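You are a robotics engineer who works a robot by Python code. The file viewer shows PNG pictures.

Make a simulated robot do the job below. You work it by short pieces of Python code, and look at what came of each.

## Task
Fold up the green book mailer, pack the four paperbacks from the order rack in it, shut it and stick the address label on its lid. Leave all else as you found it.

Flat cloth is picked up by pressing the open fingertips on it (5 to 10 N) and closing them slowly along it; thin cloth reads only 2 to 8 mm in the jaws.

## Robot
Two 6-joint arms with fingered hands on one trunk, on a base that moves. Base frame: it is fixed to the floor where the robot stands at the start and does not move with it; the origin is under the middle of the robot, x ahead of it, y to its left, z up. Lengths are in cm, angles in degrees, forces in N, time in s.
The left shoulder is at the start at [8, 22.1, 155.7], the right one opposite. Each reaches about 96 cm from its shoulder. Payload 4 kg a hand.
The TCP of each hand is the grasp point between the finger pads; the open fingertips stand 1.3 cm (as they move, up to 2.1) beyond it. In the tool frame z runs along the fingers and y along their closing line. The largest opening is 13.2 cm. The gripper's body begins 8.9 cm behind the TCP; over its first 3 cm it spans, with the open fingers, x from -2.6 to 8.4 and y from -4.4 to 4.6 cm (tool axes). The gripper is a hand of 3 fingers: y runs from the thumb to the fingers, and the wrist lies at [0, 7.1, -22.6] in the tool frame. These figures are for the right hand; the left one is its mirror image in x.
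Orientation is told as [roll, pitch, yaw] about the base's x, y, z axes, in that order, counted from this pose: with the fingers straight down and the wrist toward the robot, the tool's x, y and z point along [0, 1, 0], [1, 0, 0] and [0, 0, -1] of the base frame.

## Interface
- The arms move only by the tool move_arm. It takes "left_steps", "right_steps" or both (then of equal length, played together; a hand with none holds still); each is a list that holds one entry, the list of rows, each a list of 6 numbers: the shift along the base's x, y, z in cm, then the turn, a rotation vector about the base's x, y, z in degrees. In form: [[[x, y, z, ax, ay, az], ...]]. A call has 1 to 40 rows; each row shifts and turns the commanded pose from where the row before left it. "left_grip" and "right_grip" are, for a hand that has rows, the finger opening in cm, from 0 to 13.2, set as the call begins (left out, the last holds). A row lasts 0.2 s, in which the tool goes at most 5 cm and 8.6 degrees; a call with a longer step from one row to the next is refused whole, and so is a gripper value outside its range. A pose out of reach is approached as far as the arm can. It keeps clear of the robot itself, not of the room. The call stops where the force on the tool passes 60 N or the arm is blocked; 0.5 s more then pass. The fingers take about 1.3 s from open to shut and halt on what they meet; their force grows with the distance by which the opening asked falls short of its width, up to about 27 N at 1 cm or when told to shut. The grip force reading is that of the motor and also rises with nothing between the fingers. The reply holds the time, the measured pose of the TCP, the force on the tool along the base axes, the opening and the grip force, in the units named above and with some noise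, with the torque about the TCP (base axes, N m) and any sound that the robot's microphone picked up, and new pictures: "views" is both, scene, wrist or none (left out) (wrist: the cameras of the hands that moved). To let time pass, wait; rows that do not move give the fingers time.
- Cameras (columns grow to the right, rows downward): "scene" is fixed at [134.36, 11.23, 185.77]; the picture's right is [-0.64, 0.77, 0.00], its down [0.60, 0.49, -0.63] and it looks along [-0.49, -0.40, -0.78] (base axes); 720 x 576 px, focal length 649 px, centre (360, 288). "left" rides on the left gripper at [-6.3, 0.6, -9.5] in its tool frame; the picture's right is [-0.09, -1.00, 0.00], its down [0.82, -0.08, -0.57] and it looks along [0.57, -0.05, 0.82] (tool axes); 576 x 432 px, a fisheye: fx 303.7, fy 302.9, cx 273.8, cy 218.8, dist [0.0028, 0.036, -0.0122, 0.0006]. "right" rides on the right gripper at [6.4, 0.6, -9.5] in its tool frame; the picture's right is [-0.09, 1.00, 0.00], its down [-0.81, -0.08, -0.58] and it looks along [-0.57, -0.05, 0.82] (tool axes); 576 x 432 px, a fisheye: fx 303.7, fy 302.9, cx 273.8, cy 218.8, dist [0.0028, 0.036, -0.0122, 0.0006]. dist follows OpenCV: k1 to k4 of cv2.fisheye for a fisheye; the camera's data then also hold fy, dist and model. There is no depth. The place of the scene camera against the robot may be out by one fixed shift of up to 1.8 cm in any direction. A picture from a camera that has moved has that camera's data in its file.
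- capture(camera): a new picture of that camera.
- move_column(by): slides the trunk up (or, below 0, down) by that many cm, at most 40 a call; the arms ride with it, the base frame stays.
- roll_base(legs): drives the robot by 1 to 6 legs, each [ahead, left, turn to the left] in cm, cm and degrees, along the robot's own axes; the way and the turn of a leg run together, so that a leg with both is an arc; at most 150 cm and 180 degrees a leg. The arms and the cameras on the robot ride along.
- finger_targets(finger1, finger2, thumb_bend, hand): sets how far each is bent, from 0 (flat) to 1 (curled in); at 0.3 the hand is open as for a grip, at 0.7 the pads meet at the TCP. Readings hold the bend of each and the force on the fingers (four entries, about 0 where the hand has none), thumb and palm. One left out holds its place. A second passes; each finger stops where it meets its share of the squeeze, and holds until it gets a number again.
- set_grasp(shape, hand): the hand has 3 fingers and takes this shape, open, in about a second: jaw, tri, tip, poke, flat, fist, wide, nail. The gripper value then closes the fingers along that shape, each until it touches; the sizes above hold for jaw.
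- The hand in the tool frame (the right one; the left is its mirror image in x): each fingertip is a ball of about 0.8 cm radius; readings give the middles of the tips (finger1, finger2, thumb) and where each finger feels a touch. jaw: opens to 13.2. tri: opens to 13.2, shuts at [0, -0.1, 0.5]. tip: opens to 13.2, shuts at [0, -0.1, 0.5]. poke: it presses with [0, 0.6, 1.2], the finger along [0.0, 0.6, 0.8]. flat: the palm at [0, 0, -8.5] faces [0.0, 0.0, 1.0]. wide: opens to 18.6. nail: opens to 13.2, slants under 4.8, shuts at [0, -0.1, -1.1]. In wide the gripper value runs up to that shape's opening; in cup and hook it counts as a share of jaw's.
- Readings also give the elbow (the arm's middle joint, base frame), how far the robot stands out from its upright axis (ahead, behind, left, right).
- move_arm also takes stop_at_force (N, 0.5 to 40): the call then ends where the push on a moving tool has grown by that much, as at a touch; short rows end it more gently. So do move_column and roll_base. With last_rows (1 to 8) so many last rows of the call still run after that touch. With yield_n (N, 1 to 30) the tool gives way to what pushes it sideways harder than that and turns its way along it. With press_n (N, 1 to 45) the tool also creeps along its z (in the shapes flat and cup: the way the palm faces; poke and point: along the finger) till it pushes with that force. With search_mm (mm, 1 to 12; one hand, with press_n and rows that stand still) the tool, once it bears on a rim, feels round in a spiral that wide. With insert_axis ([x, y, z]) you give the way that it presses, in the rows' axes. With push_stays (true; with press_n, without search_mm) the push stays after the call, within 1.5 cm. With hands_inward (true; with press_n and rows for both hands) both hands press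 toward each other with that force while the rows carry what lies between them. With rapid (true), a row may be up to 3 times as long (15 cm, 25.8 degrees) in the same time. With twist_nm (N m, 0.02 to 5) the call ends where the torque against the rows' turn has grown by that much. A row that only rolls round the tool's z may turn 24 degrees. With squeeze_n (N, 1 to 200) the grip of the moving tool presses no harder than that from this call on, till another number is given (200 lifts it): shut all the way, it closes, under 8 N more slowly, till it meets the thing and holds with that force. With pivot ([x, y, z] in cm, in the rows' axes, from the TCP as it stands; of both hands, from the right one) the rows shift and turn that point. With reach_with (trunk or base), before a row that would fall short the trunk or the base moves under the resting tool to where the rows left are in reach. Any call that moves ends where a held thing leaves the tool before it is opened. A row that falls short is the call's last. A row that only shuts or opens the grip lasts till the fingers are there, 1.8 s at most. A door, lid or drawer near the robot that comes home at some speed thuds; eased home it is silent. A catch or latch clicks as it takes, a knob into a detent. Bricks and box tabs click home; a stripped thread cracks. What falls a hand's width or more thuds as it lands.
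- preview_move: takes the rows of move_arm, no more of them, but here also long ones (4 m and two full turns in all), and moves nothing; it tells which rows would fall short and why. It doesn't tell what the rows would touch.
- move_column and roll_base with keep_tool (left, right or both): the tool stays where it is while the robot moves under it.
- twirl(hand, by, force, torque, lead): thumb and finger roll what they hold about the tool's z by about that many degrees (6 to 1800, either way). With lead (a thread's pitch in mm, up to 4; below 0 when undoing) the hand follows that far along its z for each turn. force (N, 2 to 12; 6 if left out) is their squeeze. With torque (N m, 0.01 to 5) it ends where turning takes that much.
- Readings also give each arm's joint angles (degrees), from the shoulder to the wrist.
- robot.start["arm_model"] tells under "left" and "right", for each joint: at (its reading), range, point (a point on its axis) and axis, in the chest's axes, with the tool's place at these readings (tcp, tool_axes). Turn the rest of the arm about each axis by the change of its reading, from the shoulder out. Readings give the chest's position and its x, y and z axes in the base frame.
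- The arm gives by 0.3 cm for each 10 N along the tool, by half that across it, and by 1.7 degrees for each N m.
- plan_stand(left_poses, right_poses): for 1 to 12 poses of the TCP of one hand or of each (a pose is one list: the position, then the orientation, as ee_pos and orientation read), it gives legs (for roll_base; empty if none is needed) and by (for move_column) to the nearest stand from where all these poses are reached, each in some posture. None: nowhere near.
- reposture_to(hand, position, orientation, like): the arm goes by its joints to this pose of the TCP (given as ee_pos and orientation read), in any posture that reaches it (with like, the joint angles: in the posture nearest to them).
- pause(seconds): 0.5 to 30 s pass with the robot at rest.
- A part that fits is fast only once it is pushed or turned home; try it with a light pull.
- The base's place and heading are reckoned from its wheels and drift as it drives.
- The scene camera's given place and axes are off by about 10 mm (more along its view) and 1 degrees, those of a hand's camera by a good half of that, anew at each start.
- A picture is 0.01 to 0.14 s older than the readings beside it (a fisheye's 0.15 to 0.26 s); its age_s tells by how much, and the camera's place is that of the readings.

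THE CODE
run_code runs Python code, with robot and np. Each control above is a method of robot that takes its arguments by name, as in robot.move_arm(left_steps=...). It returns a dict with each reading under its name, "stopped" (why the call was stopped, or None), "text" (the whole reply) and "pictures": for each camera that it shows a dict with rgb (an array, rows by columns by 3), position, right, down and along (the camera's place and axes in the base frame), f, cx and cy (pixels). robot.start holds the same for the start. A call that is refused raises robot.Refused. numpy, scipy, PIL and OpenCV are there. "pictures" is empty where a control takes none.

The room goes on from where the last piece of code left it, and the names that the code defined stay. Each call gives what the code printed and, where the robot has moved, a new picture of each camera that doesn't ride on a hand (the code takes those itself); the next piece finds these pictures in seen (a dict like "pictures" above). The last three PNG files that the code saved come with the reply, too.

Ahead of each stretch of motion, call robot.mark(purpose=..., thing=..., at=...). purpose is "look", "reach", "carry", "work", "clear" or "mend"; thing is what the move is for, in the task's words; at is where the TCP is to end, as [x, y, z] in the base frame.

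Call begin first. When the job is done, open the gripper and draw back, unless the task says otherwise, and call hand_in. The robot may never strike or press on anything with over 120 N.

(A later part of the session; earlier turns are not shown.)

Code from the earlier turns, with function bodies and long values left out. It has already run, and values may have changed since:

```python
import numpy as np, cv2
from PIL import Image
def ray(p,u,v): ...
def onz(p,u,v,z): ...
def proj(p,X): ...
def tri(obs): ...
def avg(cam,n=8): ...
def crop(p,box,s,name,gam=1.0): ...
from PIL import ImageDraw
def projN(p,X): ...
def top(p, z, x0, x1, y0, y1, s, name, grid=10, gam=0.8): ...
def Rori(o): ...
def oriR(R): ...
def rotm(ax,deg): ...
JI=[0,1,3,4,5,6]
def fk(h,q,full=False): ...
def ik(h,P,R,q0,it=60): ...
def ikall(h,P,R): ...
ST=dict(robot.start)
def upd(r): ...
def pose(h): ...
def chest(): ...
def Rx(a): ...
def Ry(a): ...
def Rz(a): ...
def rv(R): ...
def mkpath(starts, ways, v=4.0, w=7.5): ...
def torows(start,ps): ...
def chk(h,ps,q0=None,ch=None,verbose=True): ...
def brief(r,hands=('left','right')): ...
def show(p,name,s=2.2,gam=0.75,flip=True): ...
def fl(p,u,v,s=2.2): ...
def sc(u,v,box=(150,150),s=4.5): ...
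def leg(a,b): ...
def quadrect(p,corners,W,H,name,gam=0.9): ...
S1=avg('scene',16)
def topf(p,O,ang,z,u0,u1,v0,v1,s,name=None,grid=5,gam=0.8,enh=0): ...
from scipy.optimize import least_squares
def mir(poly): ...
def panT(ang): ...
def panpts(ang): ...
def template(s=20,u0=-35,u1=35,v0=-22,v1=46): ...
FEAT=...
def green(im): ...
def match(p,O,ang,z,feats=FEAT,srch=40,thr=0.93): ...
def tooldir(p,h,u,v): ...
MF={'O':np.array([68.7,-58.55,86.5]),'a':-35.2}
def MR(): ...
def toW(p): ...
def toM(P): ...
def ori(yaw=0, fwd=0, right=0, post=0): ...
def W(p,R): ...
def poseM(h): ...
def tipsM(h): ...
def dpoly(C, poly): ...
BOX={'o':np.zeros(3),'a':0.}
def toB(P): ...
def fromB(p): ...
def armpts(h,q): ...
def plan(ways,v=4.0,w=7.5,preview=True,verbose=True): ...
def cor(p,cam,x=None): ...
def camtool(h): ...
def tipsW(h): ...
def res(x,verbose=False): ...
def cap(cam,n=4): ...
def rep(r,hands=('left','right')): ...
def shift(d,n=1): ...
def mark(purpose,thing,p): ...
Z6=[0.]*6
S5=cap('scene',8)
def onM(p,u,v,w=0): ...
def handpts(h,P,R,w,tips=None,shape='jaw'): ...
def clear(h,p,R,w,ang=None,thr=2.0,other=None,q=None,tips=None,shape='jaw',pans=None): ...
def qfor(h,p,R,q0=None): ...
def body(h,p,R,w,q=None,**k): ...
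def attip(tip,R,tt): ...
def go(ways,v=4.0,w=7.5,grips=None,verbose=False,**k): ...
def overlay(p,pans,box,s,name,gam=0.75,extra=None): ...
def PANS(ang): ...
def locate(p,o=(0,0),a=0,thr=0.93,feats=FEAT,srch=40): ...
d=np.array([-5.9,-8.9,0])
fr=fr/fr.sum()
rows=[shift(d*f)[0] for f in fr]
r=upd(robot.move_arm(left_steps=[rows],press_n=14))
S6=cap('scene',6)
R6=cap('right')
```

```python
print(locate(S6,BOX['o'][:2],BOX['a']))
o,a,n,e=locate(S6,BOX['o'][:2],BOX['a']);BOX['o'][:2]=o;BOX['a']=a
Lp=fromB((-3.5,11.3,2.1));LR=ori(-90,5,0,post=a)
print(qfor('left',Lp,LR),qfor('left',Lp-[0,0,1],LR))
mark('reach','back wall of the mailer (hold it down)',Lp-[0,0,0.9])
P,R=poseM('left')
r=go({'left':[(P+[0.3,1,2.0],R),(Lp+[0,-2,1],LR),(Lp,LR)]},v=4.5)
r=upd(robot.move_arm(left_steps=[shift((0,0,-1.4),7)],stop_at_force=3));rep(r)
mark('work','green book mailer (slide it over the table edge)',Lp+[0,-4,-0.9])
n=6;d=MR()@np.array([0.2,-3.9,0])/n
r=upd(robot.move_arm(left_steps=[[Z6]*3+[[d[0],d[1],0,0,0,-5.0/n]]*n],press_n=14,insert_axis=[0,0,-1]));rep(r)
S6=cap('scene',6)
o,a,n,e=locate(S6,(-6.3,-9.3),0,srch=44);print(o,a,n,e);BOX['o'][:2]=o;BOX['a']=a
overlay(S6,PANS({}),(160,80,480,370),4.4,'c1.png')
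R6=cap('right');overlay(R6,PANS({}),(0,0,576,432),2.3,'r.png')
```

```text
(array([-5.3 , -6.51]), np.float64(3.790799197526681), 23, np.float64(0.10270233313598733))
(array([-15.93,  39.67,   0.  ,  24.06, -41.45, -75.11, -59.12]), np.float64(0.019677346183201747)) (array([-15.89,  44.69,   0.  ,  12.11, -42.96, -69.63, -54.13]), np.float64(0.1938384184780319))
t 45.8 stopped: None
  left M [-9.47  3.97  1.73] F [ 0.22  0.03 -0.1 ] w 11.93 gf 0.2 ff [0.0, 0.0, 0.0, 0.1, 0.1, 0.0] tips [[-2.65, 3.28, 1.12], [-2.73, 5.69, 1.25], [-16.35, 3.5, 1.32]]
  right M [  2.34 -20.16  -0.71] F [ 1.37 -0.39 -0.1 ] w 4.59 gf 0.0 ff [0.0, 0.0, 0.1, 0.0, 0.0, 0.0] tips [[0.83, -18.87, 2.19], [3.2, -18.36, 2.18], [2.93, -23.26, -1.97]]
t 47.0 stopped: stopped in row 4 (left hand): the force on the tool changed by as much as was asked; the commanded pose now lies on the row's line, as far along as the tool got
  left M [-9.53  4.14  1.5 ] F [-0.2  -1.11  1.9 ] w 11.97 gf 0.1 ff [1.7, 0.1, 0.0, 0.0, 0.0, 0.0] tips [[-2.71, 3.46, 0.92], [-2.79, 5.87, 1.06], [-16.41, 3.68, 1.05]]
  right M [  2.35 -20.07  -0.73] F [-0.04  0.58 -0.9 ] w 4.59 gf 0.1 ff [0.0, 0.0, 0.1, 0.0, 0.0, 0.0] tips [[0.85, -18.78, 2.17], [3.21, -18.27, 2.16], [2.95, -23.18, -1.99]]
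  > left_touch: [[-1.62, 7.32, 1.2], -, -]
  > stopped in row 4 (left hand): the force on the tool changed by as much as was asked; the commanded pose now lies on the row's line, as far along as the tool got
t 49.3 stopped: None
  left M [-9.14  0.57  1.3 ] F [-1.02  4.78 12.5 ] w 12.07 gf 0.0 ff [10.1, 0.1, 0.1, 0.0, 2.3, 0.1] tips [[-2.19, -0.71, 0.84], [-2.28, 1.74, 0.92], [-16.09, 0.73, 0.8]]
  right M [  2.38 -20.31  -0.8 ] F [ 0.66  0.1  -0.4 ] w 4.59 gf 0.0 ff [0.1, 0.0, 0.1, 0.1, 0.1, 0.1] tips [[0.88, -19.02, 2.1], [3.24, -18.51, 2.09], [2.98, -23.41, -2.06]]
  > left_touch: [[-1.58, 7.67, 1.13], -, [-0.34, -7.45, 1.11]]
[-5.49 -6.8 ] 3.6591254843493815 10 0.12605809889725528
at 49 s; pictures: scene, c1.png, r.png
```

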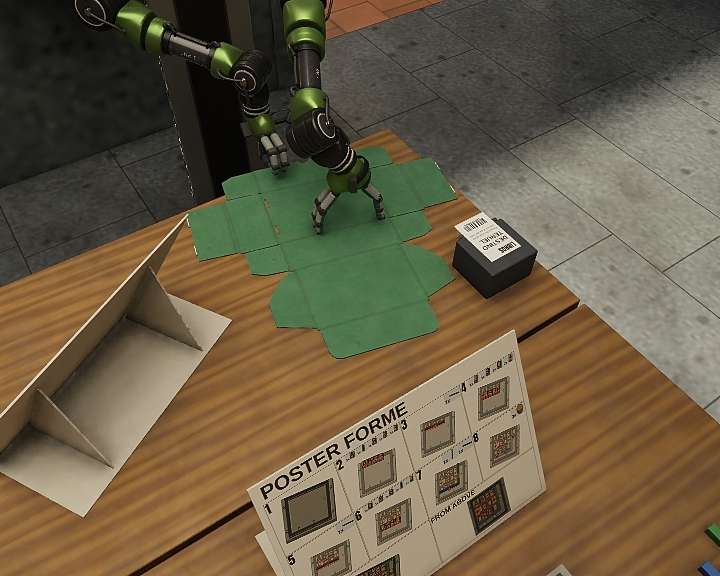

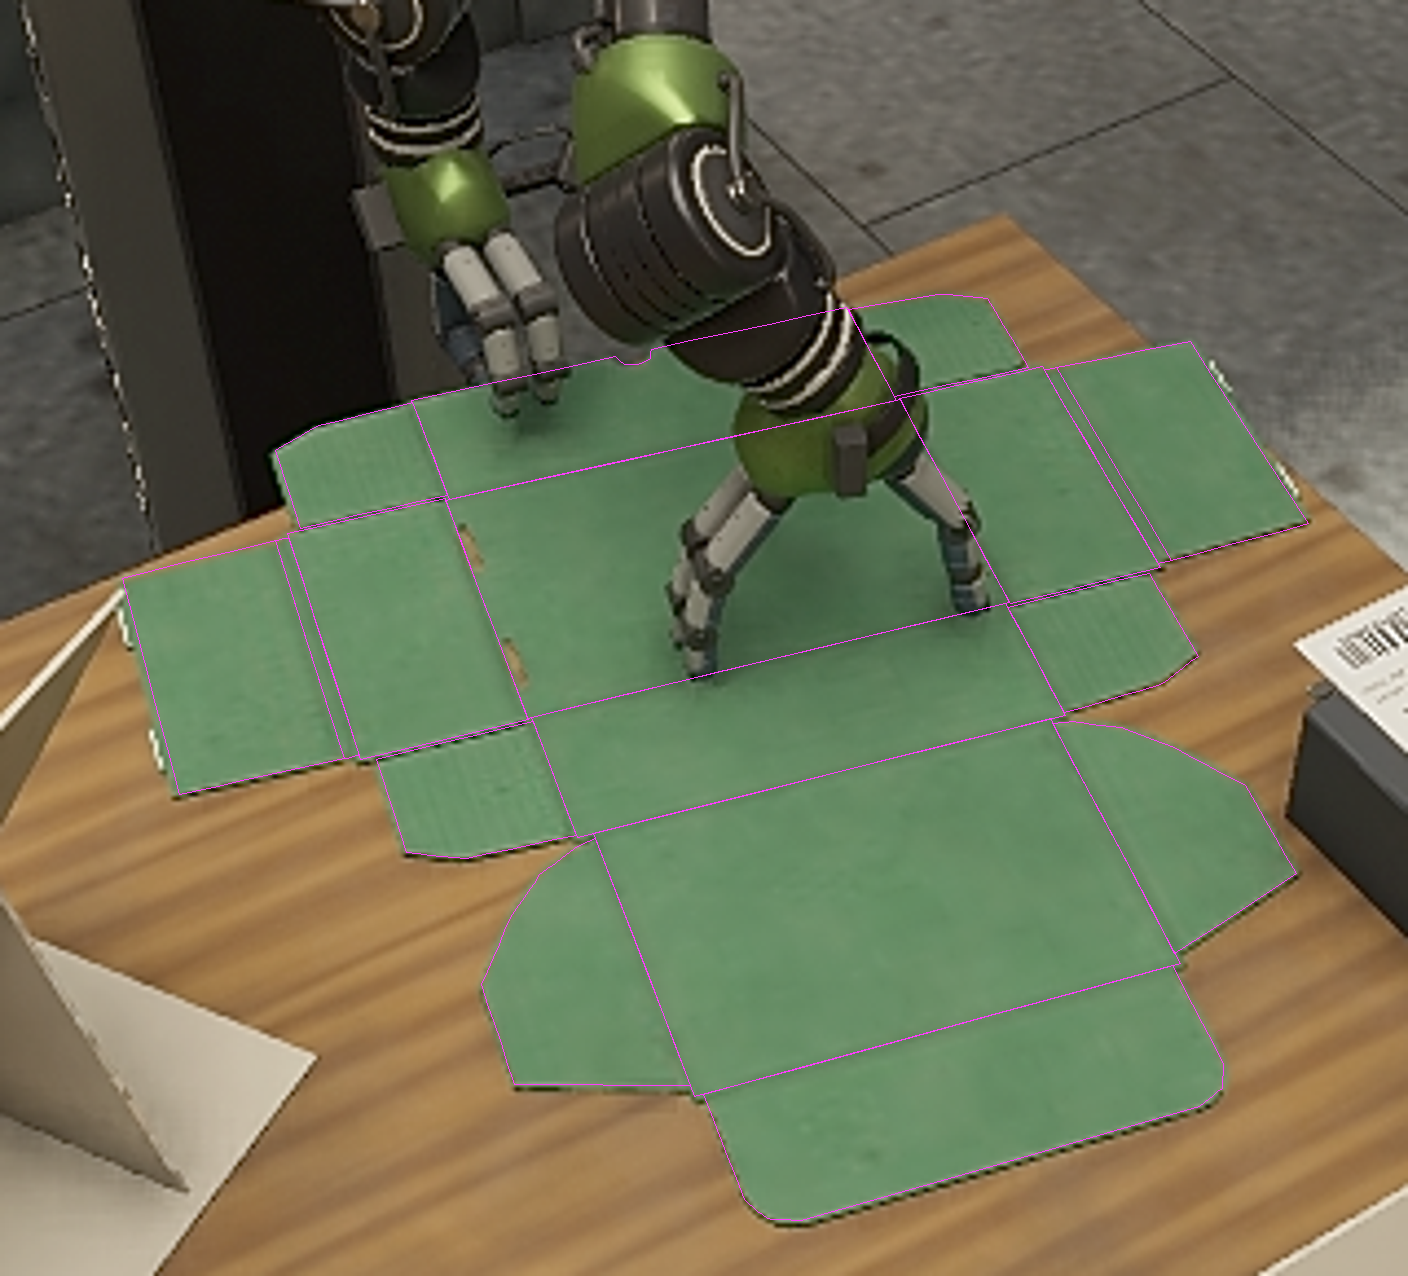

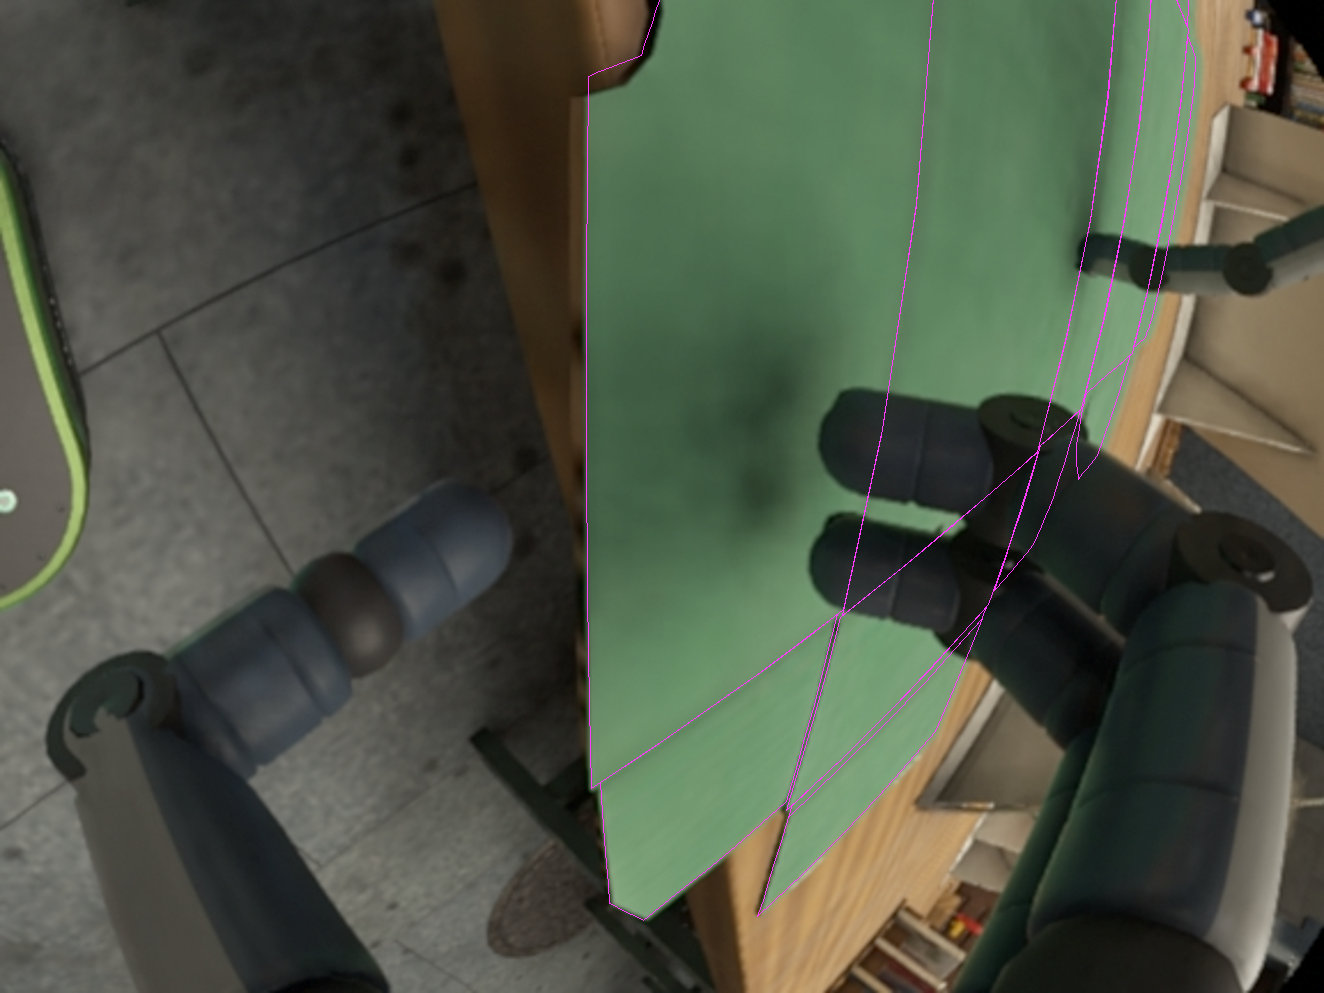

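```python
o,a,n,e=locate(S6,BOX['o'][:2],BOX['a']);BOX['o'][:2]=o;BOX['a']=a;print(o,a,n,e)
TT=(0.06,-3.2,-1.16)
ch0=np.array(ST['chest position']).copy()
for dz in (0,-5,-9):
    ST['chest position']=list(ch0+[0,0,dz])
    Lp,LR=fromB((-3.8,12.6,1.3)),ori(-90,0,0,post=BOX['a']);qL,e=qfor('left',Lp,LR);print('dz',dz,qL[JI],e)
    for phi in (0,30,50,60,65):
        Rb=Rx(-phi);hp=np.array([0,8,0.])
        pans={n:np.array([fromB(hp+Rb@(x-hp)) for x in pl]) for n,pl in panpts({'B':phi}).items()}
        tip=fromB(hp+Rb@(np.array([10.3,-13.9,-0.95])-hp));R=ori(0,46+phi*0.35,0,post=14)
        p,R=attip(tip,R,TT);q,e=qfor('right',p,R)
        print(' ',phi,q[JI],round(e,1),clear('right',p,R,4.6,pans=pans,other=body('left',Lp,LR,12),q=q,shape='nail'),'| L',{k:v for k,v in clear('left',Lp,LR,12,pans=pans,q=qL,thr=4).items() if k in('base','F','SL','eFL')})
ST['chest position']=list(ch0)
```

```text
[-5.39 -6.72] 3.9154936928497563 22 0.1052675377134316
dz 0 [-14.81  50.9    2.36 -40.93 -69.08 -56.71] 2.5169555777135035
  0 [-44.89  -8.72  87.26  -3.65 -73.77  37.62] 0.0 {'table': 0.0, 'F': -0.5, 'eFR': 0.5, 'other': 17.6} | L {'base': 2.6, 'SL': 4.0}
  30 [-45.94 -13.39 107.06 -10.07 -80.66  38.3 ] 0.0 {'F': -0.0, 'eFR': 1.1, 'other': 13.6} | L {'base': 2.6, 'SL': 4.0}
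  50 [-42.25 -11.29 112.57 -12.98 -81.71  33.77] 0.0 {'F': 0.0, 'eFR': 1.1, 'other': 7.7} | L {'base': 2.6}
  60 [-39.57  -9.08 112.87 -13.8  -80.6   30.89] 0.0 {'F': 0.0, 'eFR': 1.1, 'other': 5.0} | L {'base': 2.5, 'F': 3.9}
  65 [-38.14  -7.77 112.41 -14.07 -79.58  29.46] 0.0 {'F': 0.0, 'eFR': 1.1, 'other': 3.9} | L {'base': 1.5, 'F': 2.9}
dz -5 [-14.86  41.78  28.33 -39.17 -82.84 -67.53] 0.017158935943979273
  0 [-44.87 -10.54  97.52  -3.54 -82.2   37.07] 0.0 {'table': 0.0, 'F': -0.5, 'eFR': 0.5, 'other': 13.0} | L {'base': 2.6, 'SL': 4.0}
  30 [-45.93 -13.19 115.22  -9.94 -88.89  36.83] 0.0 {'F': -0.0, 'eFR': 1.1, 'other': 9.2} | L {'base': 2.6, 'SL': 4.0}
  50 [-42.23 -10.03 119.85 -12.83 -90.04  31.83] 0.0 {'F': 0.0, 'eFR': 1.1, 'other': 5.4} | L {'base': 2.6}
  60 [-39.56  -7.48 119.86 -13.61 -88.94  28.83] 0.0 {'F': 0.0, 'eFR': 1.1, 'other': 3.6} | L {'base': 2.5, 'F': 3.9}
  65 [-38.13  -6.06 119.28 -13.84 -87.9   27.37] 0.0 {'F': 0.0, 'eFR': 1.1, 'other': 2.9} | L {'base': 1.5, 'F': 2.9}
dz -9 [-14.86  36.7   44.73 -38.83 -91.67 -74.66] 0.002403018414266505
  0 [-44.87 -11.17 104.77  -3.5  -88.81  36.64] 0.0 {'table': 0.0, 'F': -0.5, 'eFR': 0.5, 'other': 9.2} | L {'base': 2.6, 'SL': 4.0}
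  30 [-45.92 -12.18 121.09  -9.98 -95.67  35.62] 0.0 {'F': -0.0, 'eFR': 1.1, 'other': 7.2} | L {'base': 2.6, 'SL': 4.0}
  50 [-42.22  -8.13 125.05 -12.92 -96.96  30.24] 0.0 {'F': 0.0, 'eFR': 1.1, 'other': 3.7} | L {'base': 2.6}
  60 [-39.55  -5.31 124.79 -13.68 -95.84  27.15] 0.0 {'F': 0.0, 'eFR': 1.1, 'other': 1.7} | L {'base': 2.5, 'F': 2.3}
  65 [-38.12  -3.81 124.09 -13.87 -94.77  25.67] 0.0 {'F': 0.0, 'eFR': 1.1, 'other': 1.1} | L {'base': 1.5, 'F': 0.9}
at 49 s; pictures: none, as the robot has not moved
```

```python
BOX['o'][2]=0.03
Lp,LR=fromB((-3.8,12.6,2.2)),ori(-90,0,0,post=BOX['a'])
mark('reach','back wall of the mailer (hold it down)',Lp-[0,0,0.9])
P,R=poseM('left')
r=upd(robot.move_arm(left_steps=[shift((0,0,0.9),1)+shift((-0.3,1.5,0.8),1)]))
r=upd(robot.move_column(by=-5,keep_tool='both'));rep(r)
R=ori(0,52,0,post=14);p,R=attip(fromB((10.3,-14.35,-1.35)),R,TT);print(clear('right',p,R,4.6,{},shape='nail'))
r=go({'left':[(Lp,LR)],'right':[(p,R)]},v=2.5,w=5)
r=upd(robot.move_arm(left_steps=[[Z6]*7],press_n=10,insert_axis=[0,0,-1],push_stays=True));rep(r)
R6=cap('right');overlay(R6,PANS({}),(0,0,576,432),2.3,'r.png')
```

```text
t 51.7 stopped: None
  left M [-9.65  1.73  2.6 ] F [0.52 0.12 1.  ] w 11.94 gf 0.1 ff [0.0, 0.1, 0.0, 0.1, 0.0, 0.1] tips [[-2.92, 0.37, 1.98], [-2.78, 2.83, 2.17], [-16.59, 1.92, 2.19]]
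  right M [  2.4  -20.24  -0.62] F [-0.09 -0.92 -0.6 ] w 4.59 gf 0.0 ff [0.0, 0.1, 0.0, 0.1, 0.0, 0.0] tips [[0.89, -18.94, 2.27], [3.25, -18.44, 2.27], [2.99, -23.34, -1.88]]
{'table': 0.5, 'F': 0.3, 'eFR': 0.9}
t 52.8 stopped: None
  left M [-9.99  5.58  1.96] F [-0.61  0.18 -0.1 ] w 11.94 gf 0.1 ff [0.1, 0.0, 0.0, 0.0, 0.0, 0.0] tips [[-3.16, 4.81, 1.38], [-3.25, 7.27, 1.39], [-16.92, 5.1, 1.6]]
  right M [  5.18 -17.41   0.39] F [ 0.17 -0.25  0.4 ] w 4.59 gf 0.1 ff [0.0, 0.0, 0.0, 0.0, 0.0, 0.1] tips [[3.75, -16.7, 3.52], [6.1, -16.1, 3.51], [5.82, -20.22, -1.41]]
t 54.8 stopped: None
  left M [-10.     5.5    1.38] F [-0.74 -2.96 12.  ] w 12.15 gf 0.1 ff [3.1, 5.2, 0.1, 0.1, 3.2, 0.1] tips [[-3.16, 4.72, 0.87], [-3.25, 7.19, 0.88], [-16.91, 5.04, 0.86]]
  right M [  5.24 -17.56   0.38] F [ 1.03 -0.26  0.  ] w 4.59 gf 0.1 ff [0.0, 0.0, 0.1, 0.1, 0.1, 0.0] tips [[3.81, -16.85, 3.51], [6.15, -16.26, 3.51], [5.88, -20.37, -1.42]]
  > left_touch: [[-1.2, 7.33, 1.31], [1.12, 7.33, 1.32], [0.04, -6.95, 1.18]]
at 55 s; pictures: scene, r.png
```

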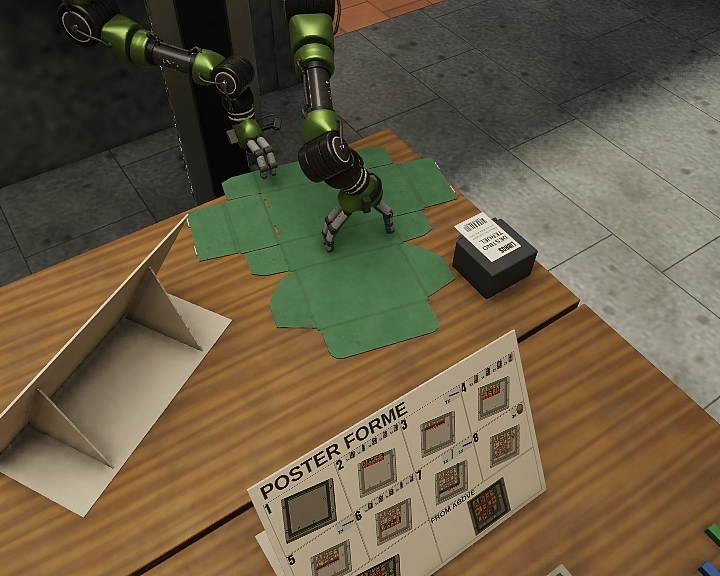

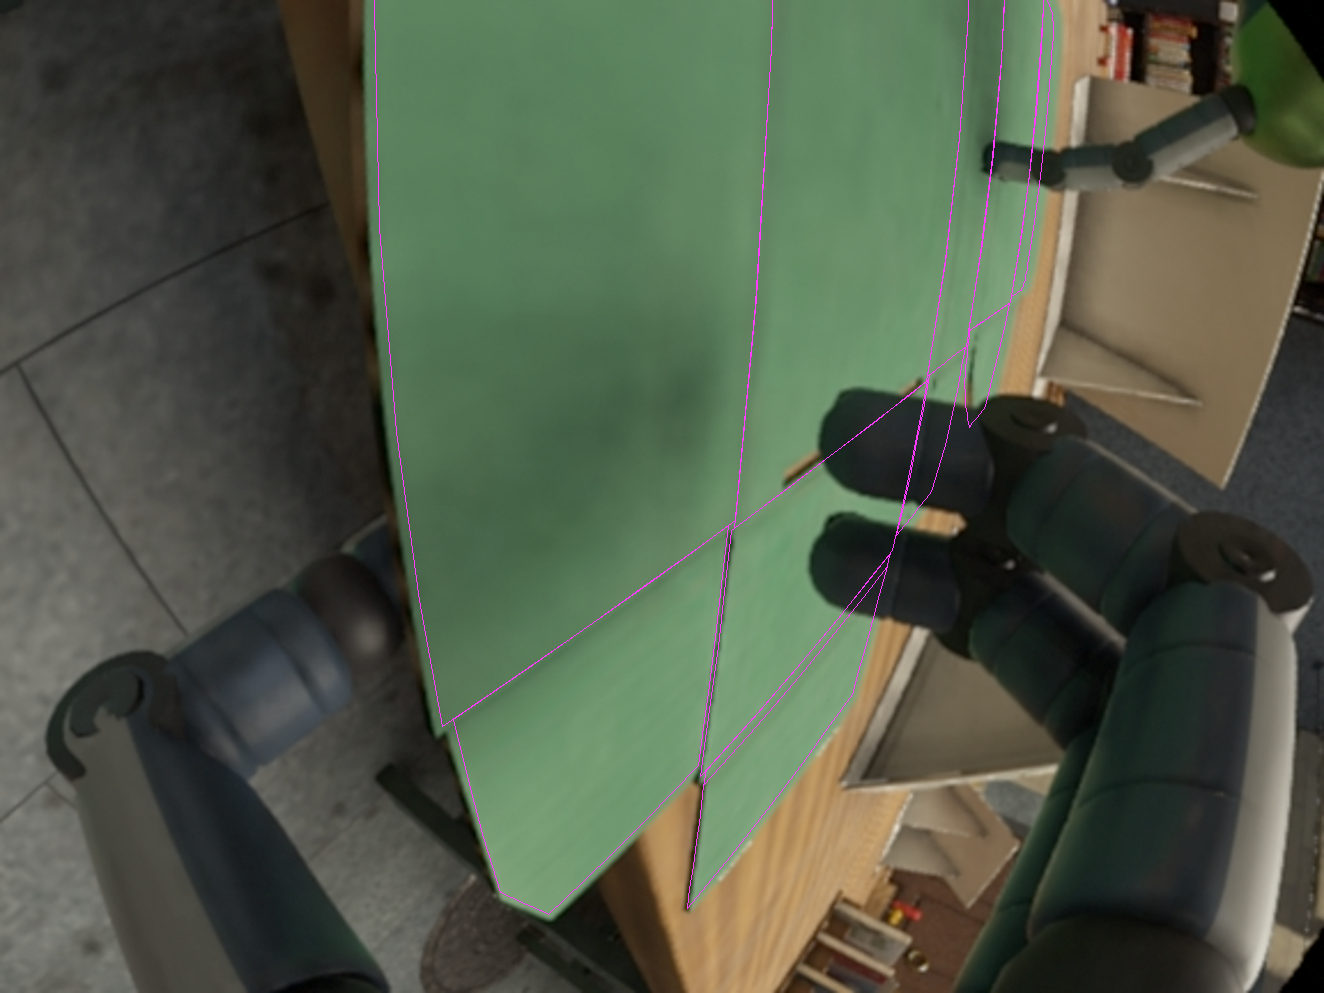

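```python
def t3(phi,r):
    Rb=Rx(-phi);hp=np.array([0,8,0.])
    return attip(fromB(hp+Rb@np.array([10.2,-r,-0.92])),ori(0,52+phi*0.28,0,post=14),TT)
def pans3(phi,ang={}):
    Rb=Rx(-phi);hp=np.array([0,8,0.])
    return {n:np.array([fromB(hp+Rb@(x-hp)) for x in pl]) for n,pl in panpts({**ang,'B':phi}).items()}
ws=[t3(2,22.3),t3(6,22.0),t3(11,21.6),t3(17,21.3),t3(23,21.2),t3(30,21.2)]
mark('work','back wall crease of the mailer (fold)',ws[-1][0])
r=go({'right':ws},v=1.6)
S7=cap('scene',4);overlay(S7,pans3(30),(160,60,480,370),4.2,'c1.png')
R7=cap('right');overlay(R7,pans3(30),(0,0,576,432),2.3,'r.png')
```

```text
t 57.6 stopped: None
  left M [-10.12   5.65   1.5 ] F [-2.06 -1.07 10.6 ] w 12.04 gf 0.0 ff [6.9, 0.9, 0.0, 0.1, 2.5, 0.0] tips [[-3.28, 4.88, 0.98], [-3.37, 7.35, 0.99], [-16.99, 5.17, 1.14]]
  right M [  4.88 -14.27  12.07] F [ 0.24 -0.69 -1.7 ] w 4.57 gf 0.0 ff [0.0, 0.0, 0.0, 0.0, 1.9, 0.0] tips [[3.59, -14.02, 15.33], [5.93, -13.42, 15.31], [5.45, -16.8, 9.86]]
  > left_touch: [[-1.41, 7.46, 1.15], [0.93, 7.09, 1.21], [-0.03, -6.87, 1.24]]
  > right_touch: [-, -, [-0.11, -2.48, -1.09]]
at 58 s; pictures: scene, c1.png, r.png
```

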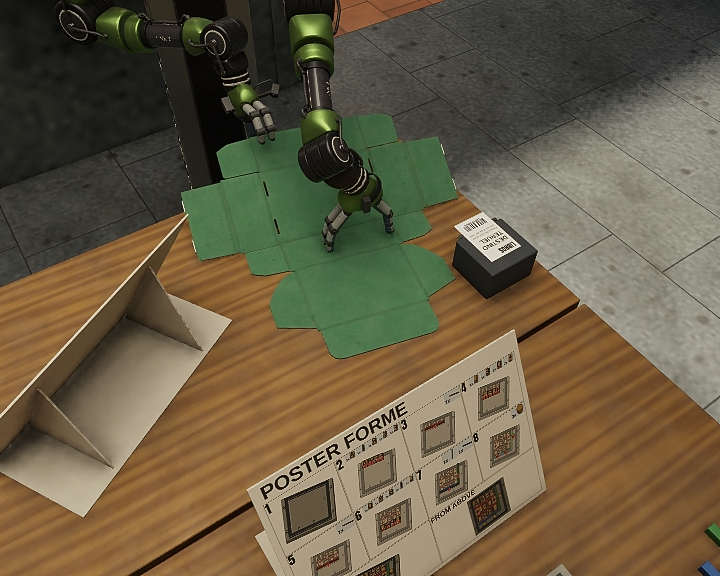

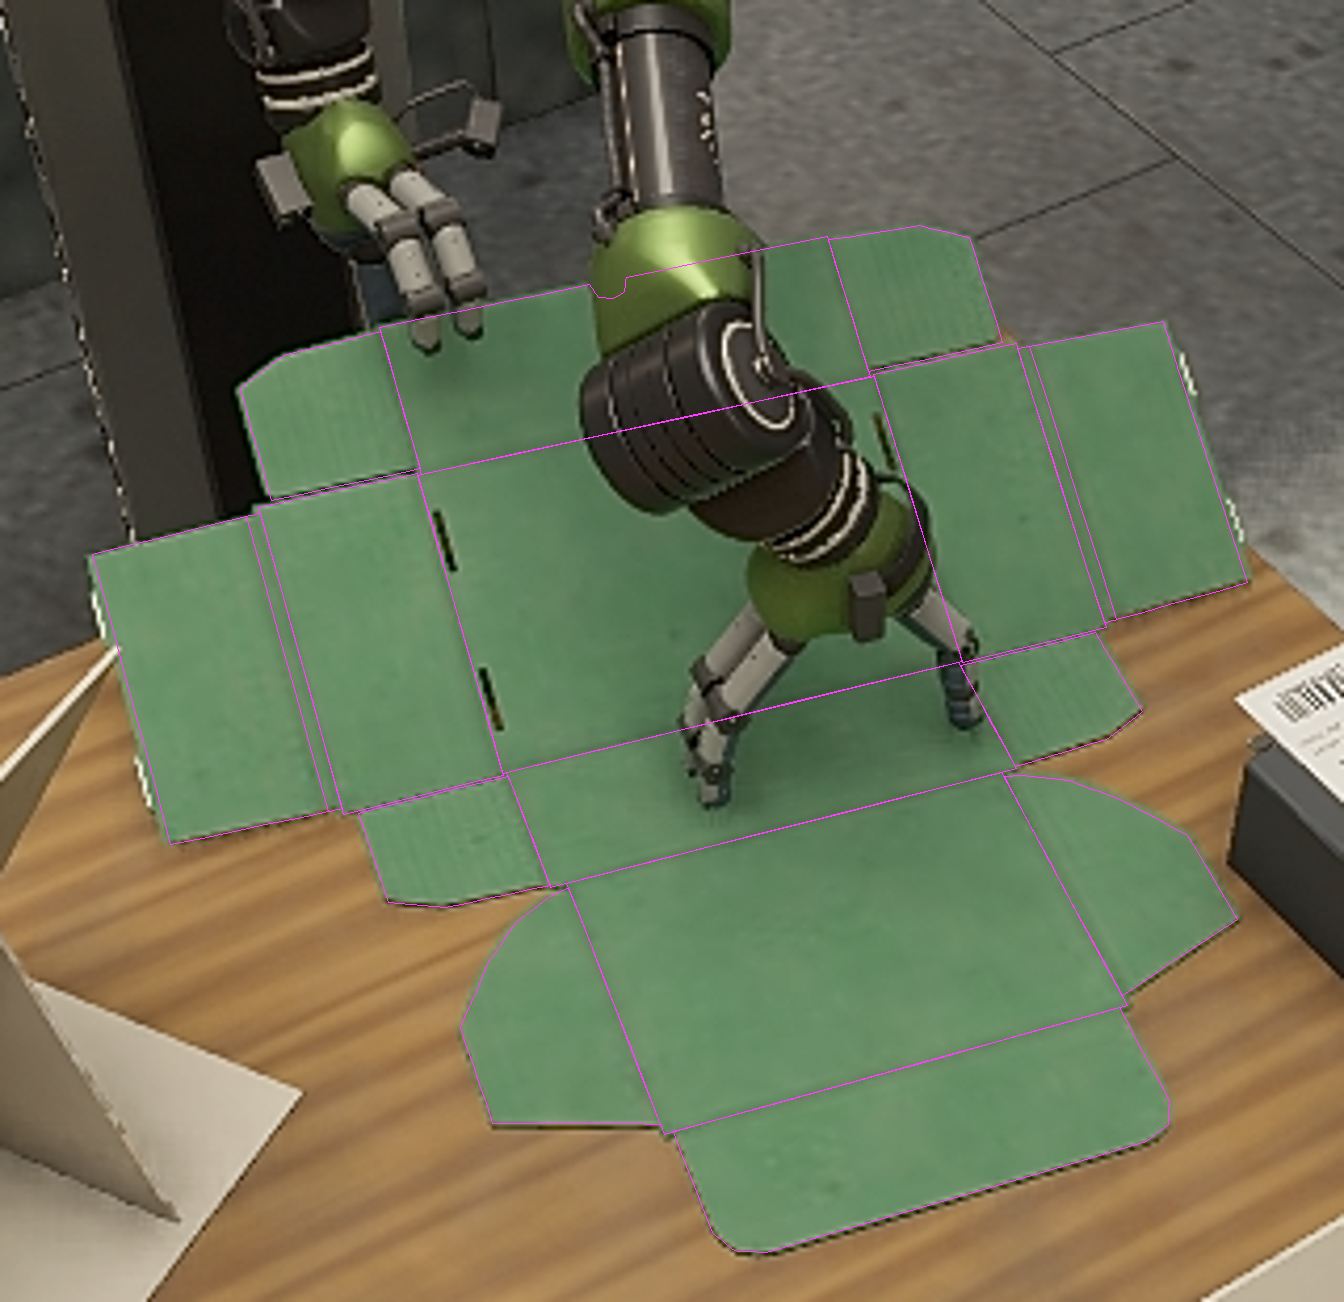

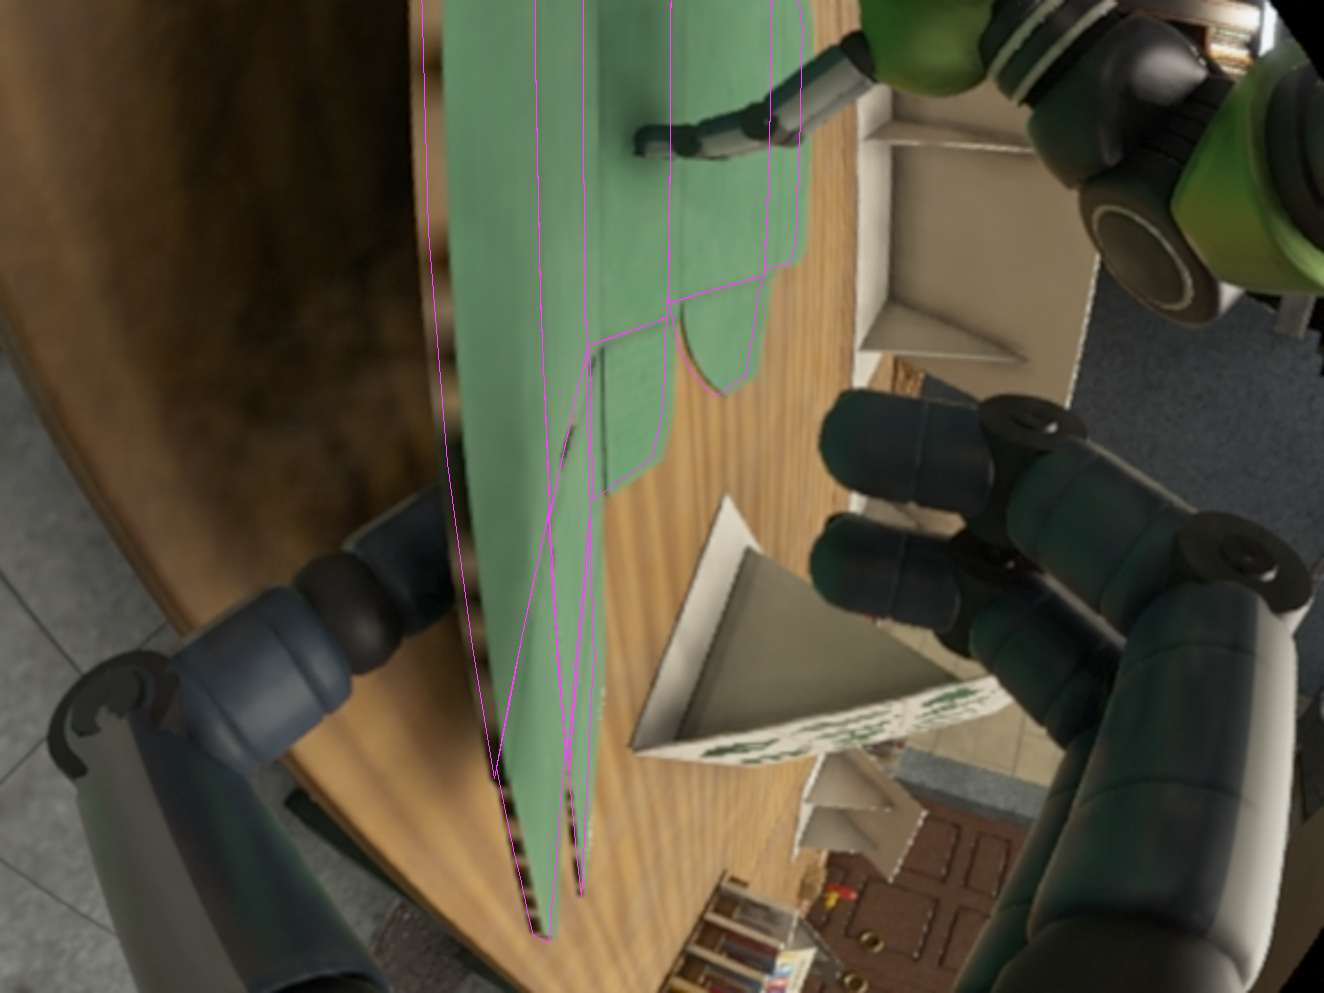

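```python
ws=[t3(a,21.3) for a in (38,46,54,62)]
mark('work','back wall crease of the mailer (fold)',ws[-1][0])
r=go({'right':ws},v=2.0)
S7=cap('scene',4);overlay(S7,pans3(62),(160,40,480,370),4.0,'c1.png')
ws=[t3(a,21.3) for a in (54,46)]
r=go({'right':ws},v=2.0)
S7=cap('scene',4);overlay(S7,pans3(46),(160,40,480,370),4.0,'c2.png')
```

```text
t 59.8 stopped: None
  left M [-10.11   5.65   1.5 ] F [-1.7  -1.06  8.6 ] w 11.98 gf 0.2 ff [7.0, 0.1, 0.0, 0.0, 2.4, 0.1] tips [[-3.27, 4.89, 1.03], [-3.53, 7.37, 1.06], [-16.98, 5.18, 1.09]]
  right M [ 4.43 -6.59 20.95] F [-0.5  -2.42 -1.7 ] w 4.6 gf 0.1 ff [0.1, 0.0, 0.0, 0.1, 1.1, 0.0] tips [[3.23, -6.84, 24.24], [5.58, -6.25, 24.25], [4.91, -8.75, 18.36]]
  > left_touch: [[-1.29, 7.44, 1.21], -, [0.05, -6.92, 1.2]]
  > right_touch: [-, -, [-0.1, -2.66, -0.59]]
t 61.2 stopped: None
  left M [-10.13   5.66   1.54] F [-1.94 -1.23 10.9 ] w 12.17 gf 0.0 ff [8.5, 0.4, 0.1, 0.1, 1.9, 0.1] tips [[-3.23, 4.9, 1.03], [-3.4, 7.29, 1.04], [-17.0, 5.19, 1.12]]
  right M [  4.9  -11.13  17.16] F [-0.27 -0.31 -0.7 ] w 4.45 gf 0.0 ff [0.0, 0.0, 0.0, 0.0, 0.6, 0.1] tips [[3.65, -11.12, 20.44], [5.99, -10.52, 20.44], [5.46, -13.44, 14.82]]
  > left_touch: [[-1.36, 7.3, 1.29], [1.11, 6.78, 1.22], [-0.05, -6.95, 1.19]]
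  > right_touch: [-, -, [-0.13, -2.42, -0.81]]
at 61 s; pictures: scene, c1.png, c2.png
```

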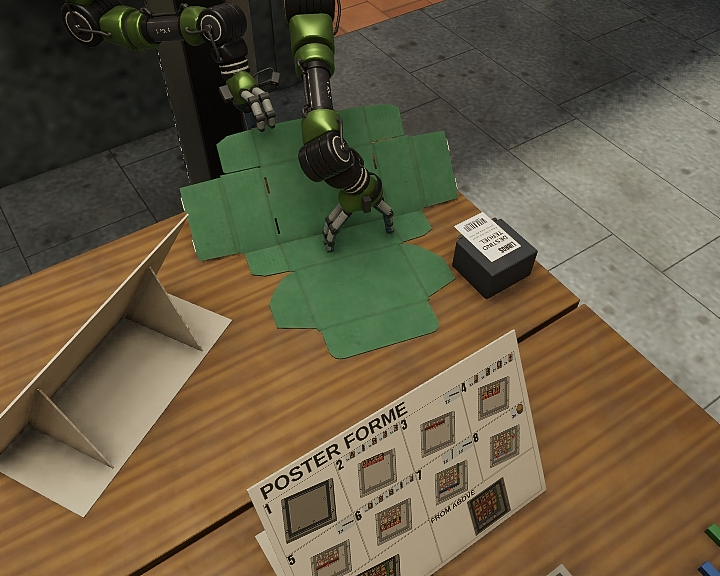

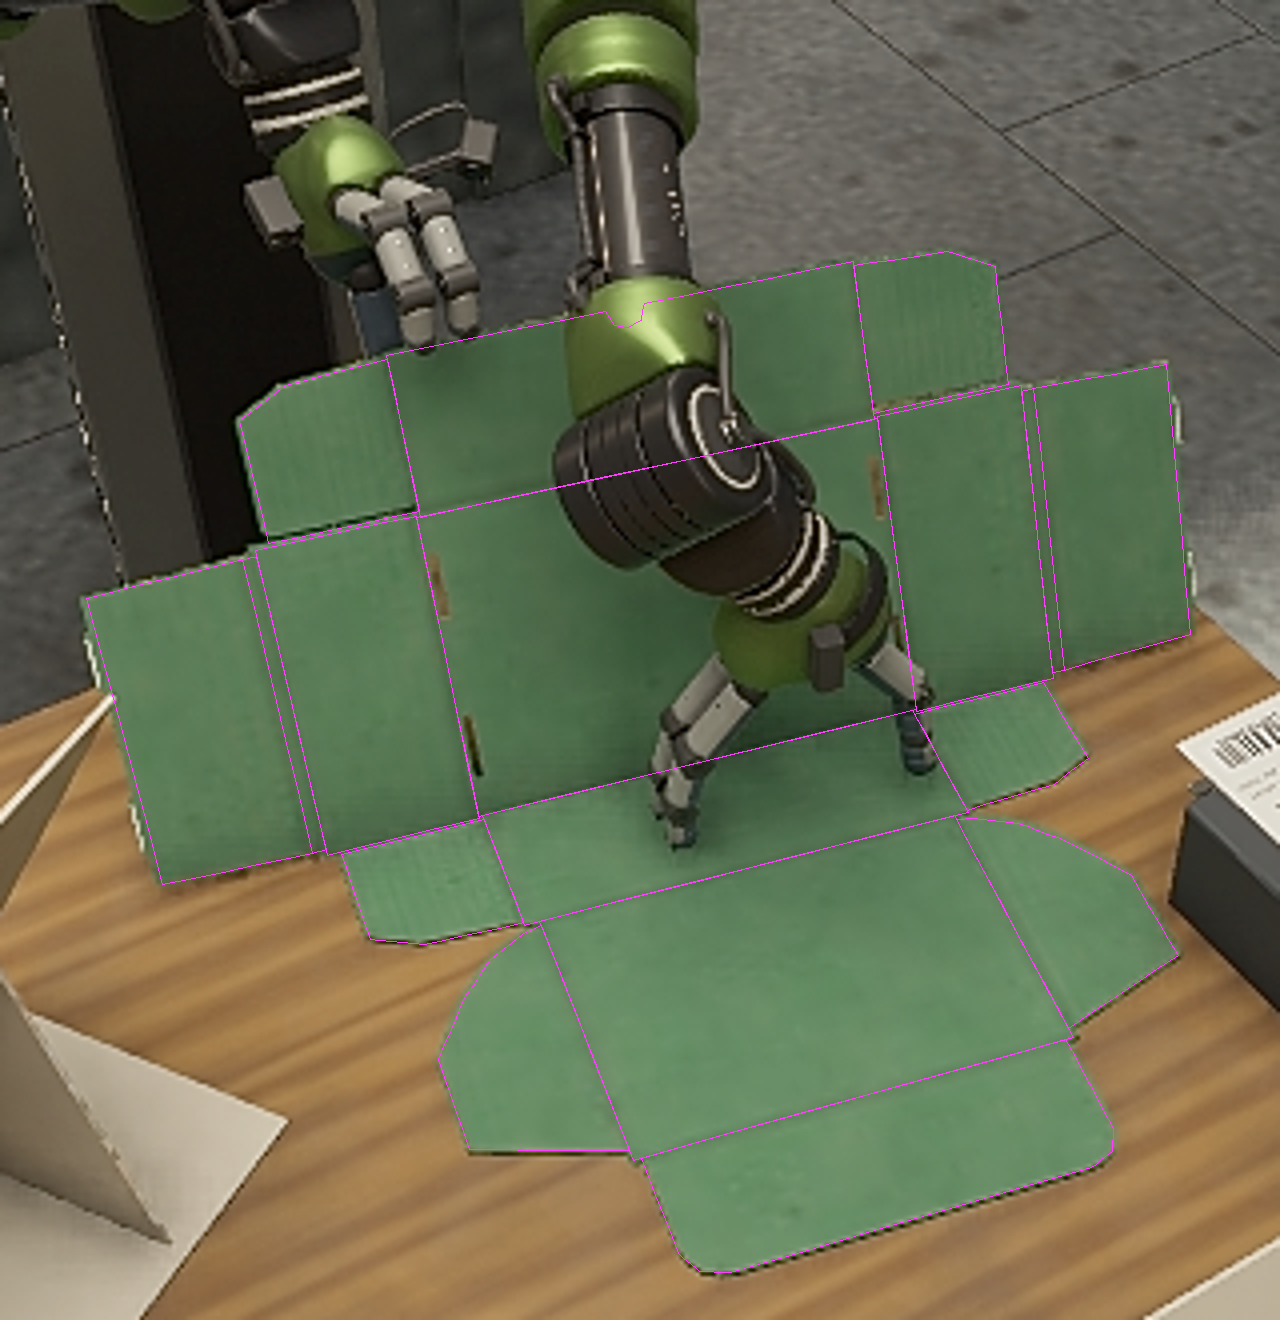

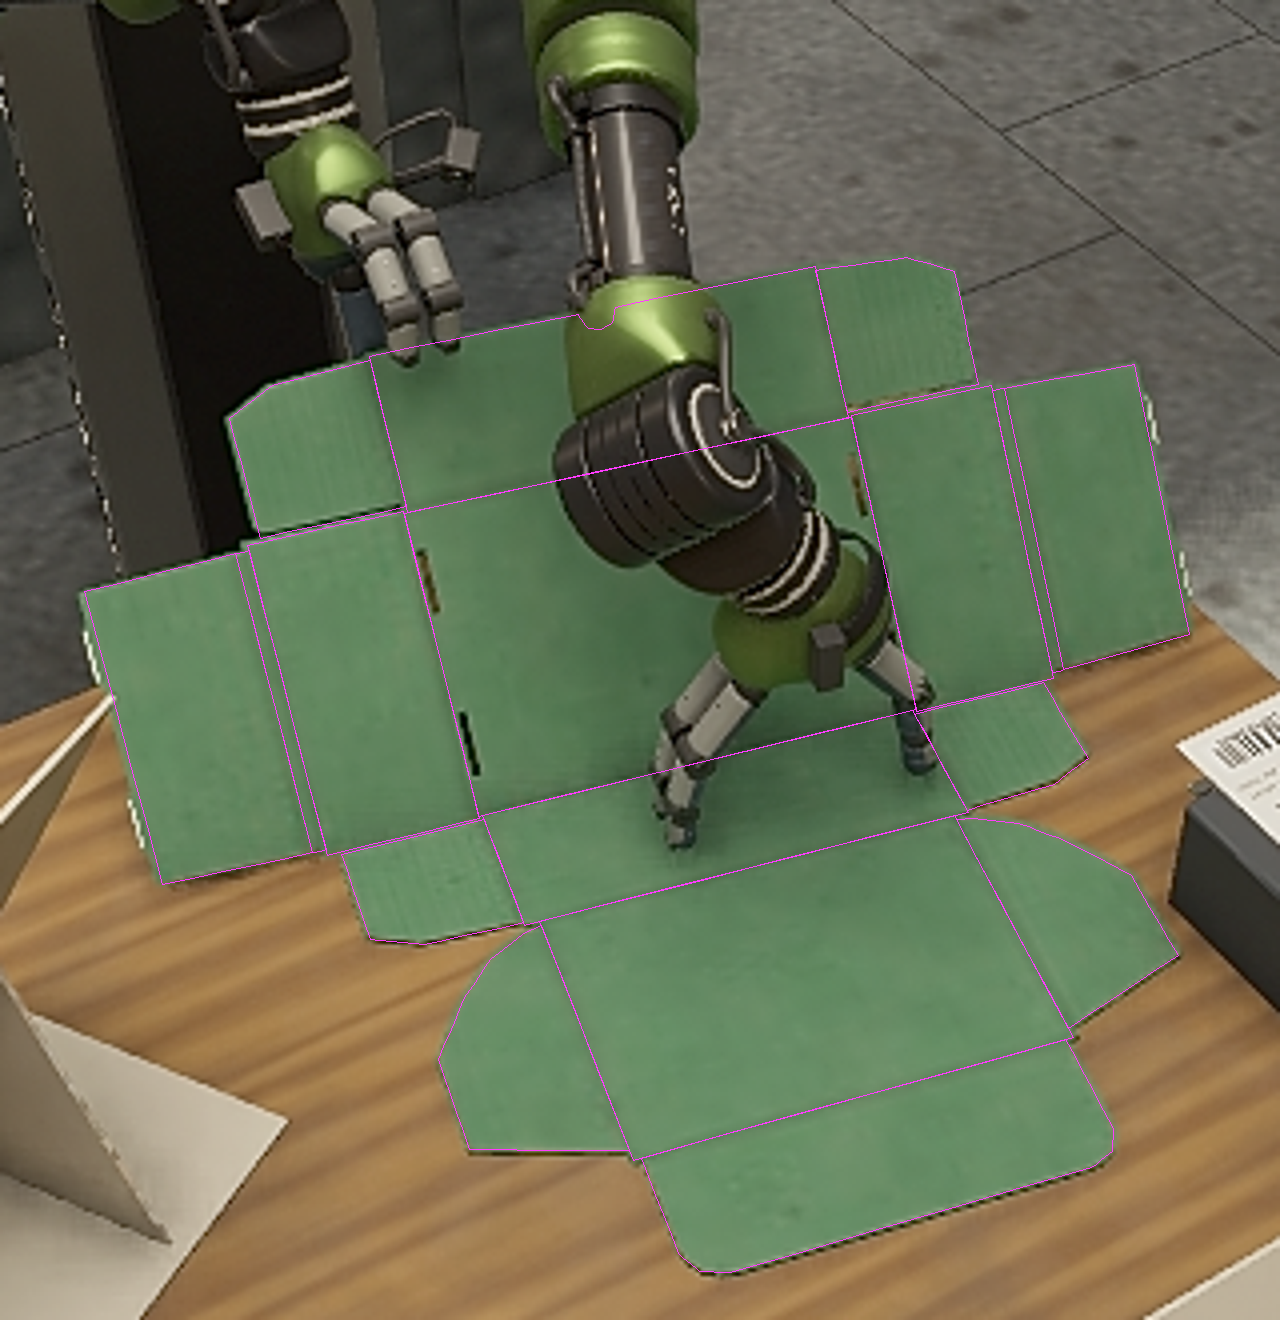

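```python
B0=(BOX['o'].copy(),BOX['a']);B1=(np.array([-8,-10,0.03]),-3.0)
def setbox(t): BOX['o']=B0[0]*(1-t)+B1[0]*t;BOX['a']=B0[1]*(1-t)+B1[1]*t
def pin(phi,tilt):
    Rb=Rx(-phi);hp=np.array([0,8,0.])
    return attip(fromB(hp+Rb@np.array([9.9,-21.9,0])),ori(0,tilt,0,post=BOX['a']+8),(0,0,-1.1))
def pansV(phi,tot=42):
    Rb=Rx(-phi);hp=np.array([0,8,0.])
    return {n:np.array([fromB(hp+Rb@(x-hp)) for x in pl]) for n,pl in panpts({'B':tot}).items()}
WRr=[];WLl=[]
for t,phi,tilt,lp in [(0,44,60,(-3.8,11,5)),(0.15,34,62,(-3.5,8,8)),(0.45,22,65,(-3,4,8)),(0.8,10,68,(-2.5,1,6)),(1,0.3,70,(-2,-1,2.6))]:
    setbox(t);WRr.append(pin(phi,tilt));WLl.append((fromB(lp),ori(-90,0,0,post=BOX['a'])))
    q,e=qfor('right',*WRr[-1]);qL,eL=qfor('left',*WLl[-1]);pans=pansV(phi)
    print(phi,q[JI],round(e,1),clear('right',*WRr[-1],0.2,pans=pans,other=body('left',*WLl[-1],12),q=q,shape='nail'),'| L',qL[JI],clear('left',*WLl[-1],12,pans=pans,q=qL,thr=4))
setbox(0)
kw,pp,qq=plan({'right':WRr,'left':WLl},v=2.5)
```

```text
44 [-45.54 -11.47 116.   -12.46 -88.89  38.01] 0.0 {'F': -0.1, 'eFR': 0.6, 'other': 6.5} | L [-15.16  33.07  50.17 -38.84 -93.27 -75.58] {'table': 3.8, 'base': 3.6, 'B': 3.7}
34 [-52.06 -14.57 112.84 -15.92 -83.16  46.84] 0.0 {'F': -0.1, 'eFR': 0.6, 'other': 6.3} | L [ -16.04   25.13   68.21  -39.66 -100.99  -82.14] {}
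22 [-61.47 -15.31 105.31 -21.58 -77.24  60.98] 0.0 {'F': -0.1, 'eFR': 0.5, 'other': 6.0} | L [ -17.17   16.58   80.95  -40.32 -103.62  -85.63] {}
10 [-69.89 -12.65  94.15 -27.26 -72.84  75.56] 0.0 {'F': -0.0, 'eFR': 0.5, 'other': 6.6} | L [ -17.85    9.63   87.05  -40.27 -101.85  -86.42] {'base': 3.1}
0.3 [-73.81  -9.25  83.54 -31.05 -68.75  84.75] 0.0 {'F': -0.1, 'eFR': 0.5, 'other': 8.0} | L [-18.5    5.46  86.61 -39.79 -97.85 -83.98] {'table': 1.4, 'base': 1.1, 'SL': 3.2}
right n 12 maxerr 0.00 min [-73.81 -15.33  83.54 -31.05 -88.89  36.03] max [-44.63  -9.25 117.14 -12.46 -68.75  84.75] end [-73.81  -9.25  83.54 -31.05 -68.75  84.75] maxstep 5
left n 12 maxerr 0.01 min [ -18.5     5.47   41.76  -40.32 -103.62  -86.41] max [-14.82  36.21  87.05 -38.58 -88.75 -72.52] end [-18.5    5.47  86.6  -39.79 -97.85 -83.97] maxstep 10
every row is in reach
at 61 s; pictures: scene
```

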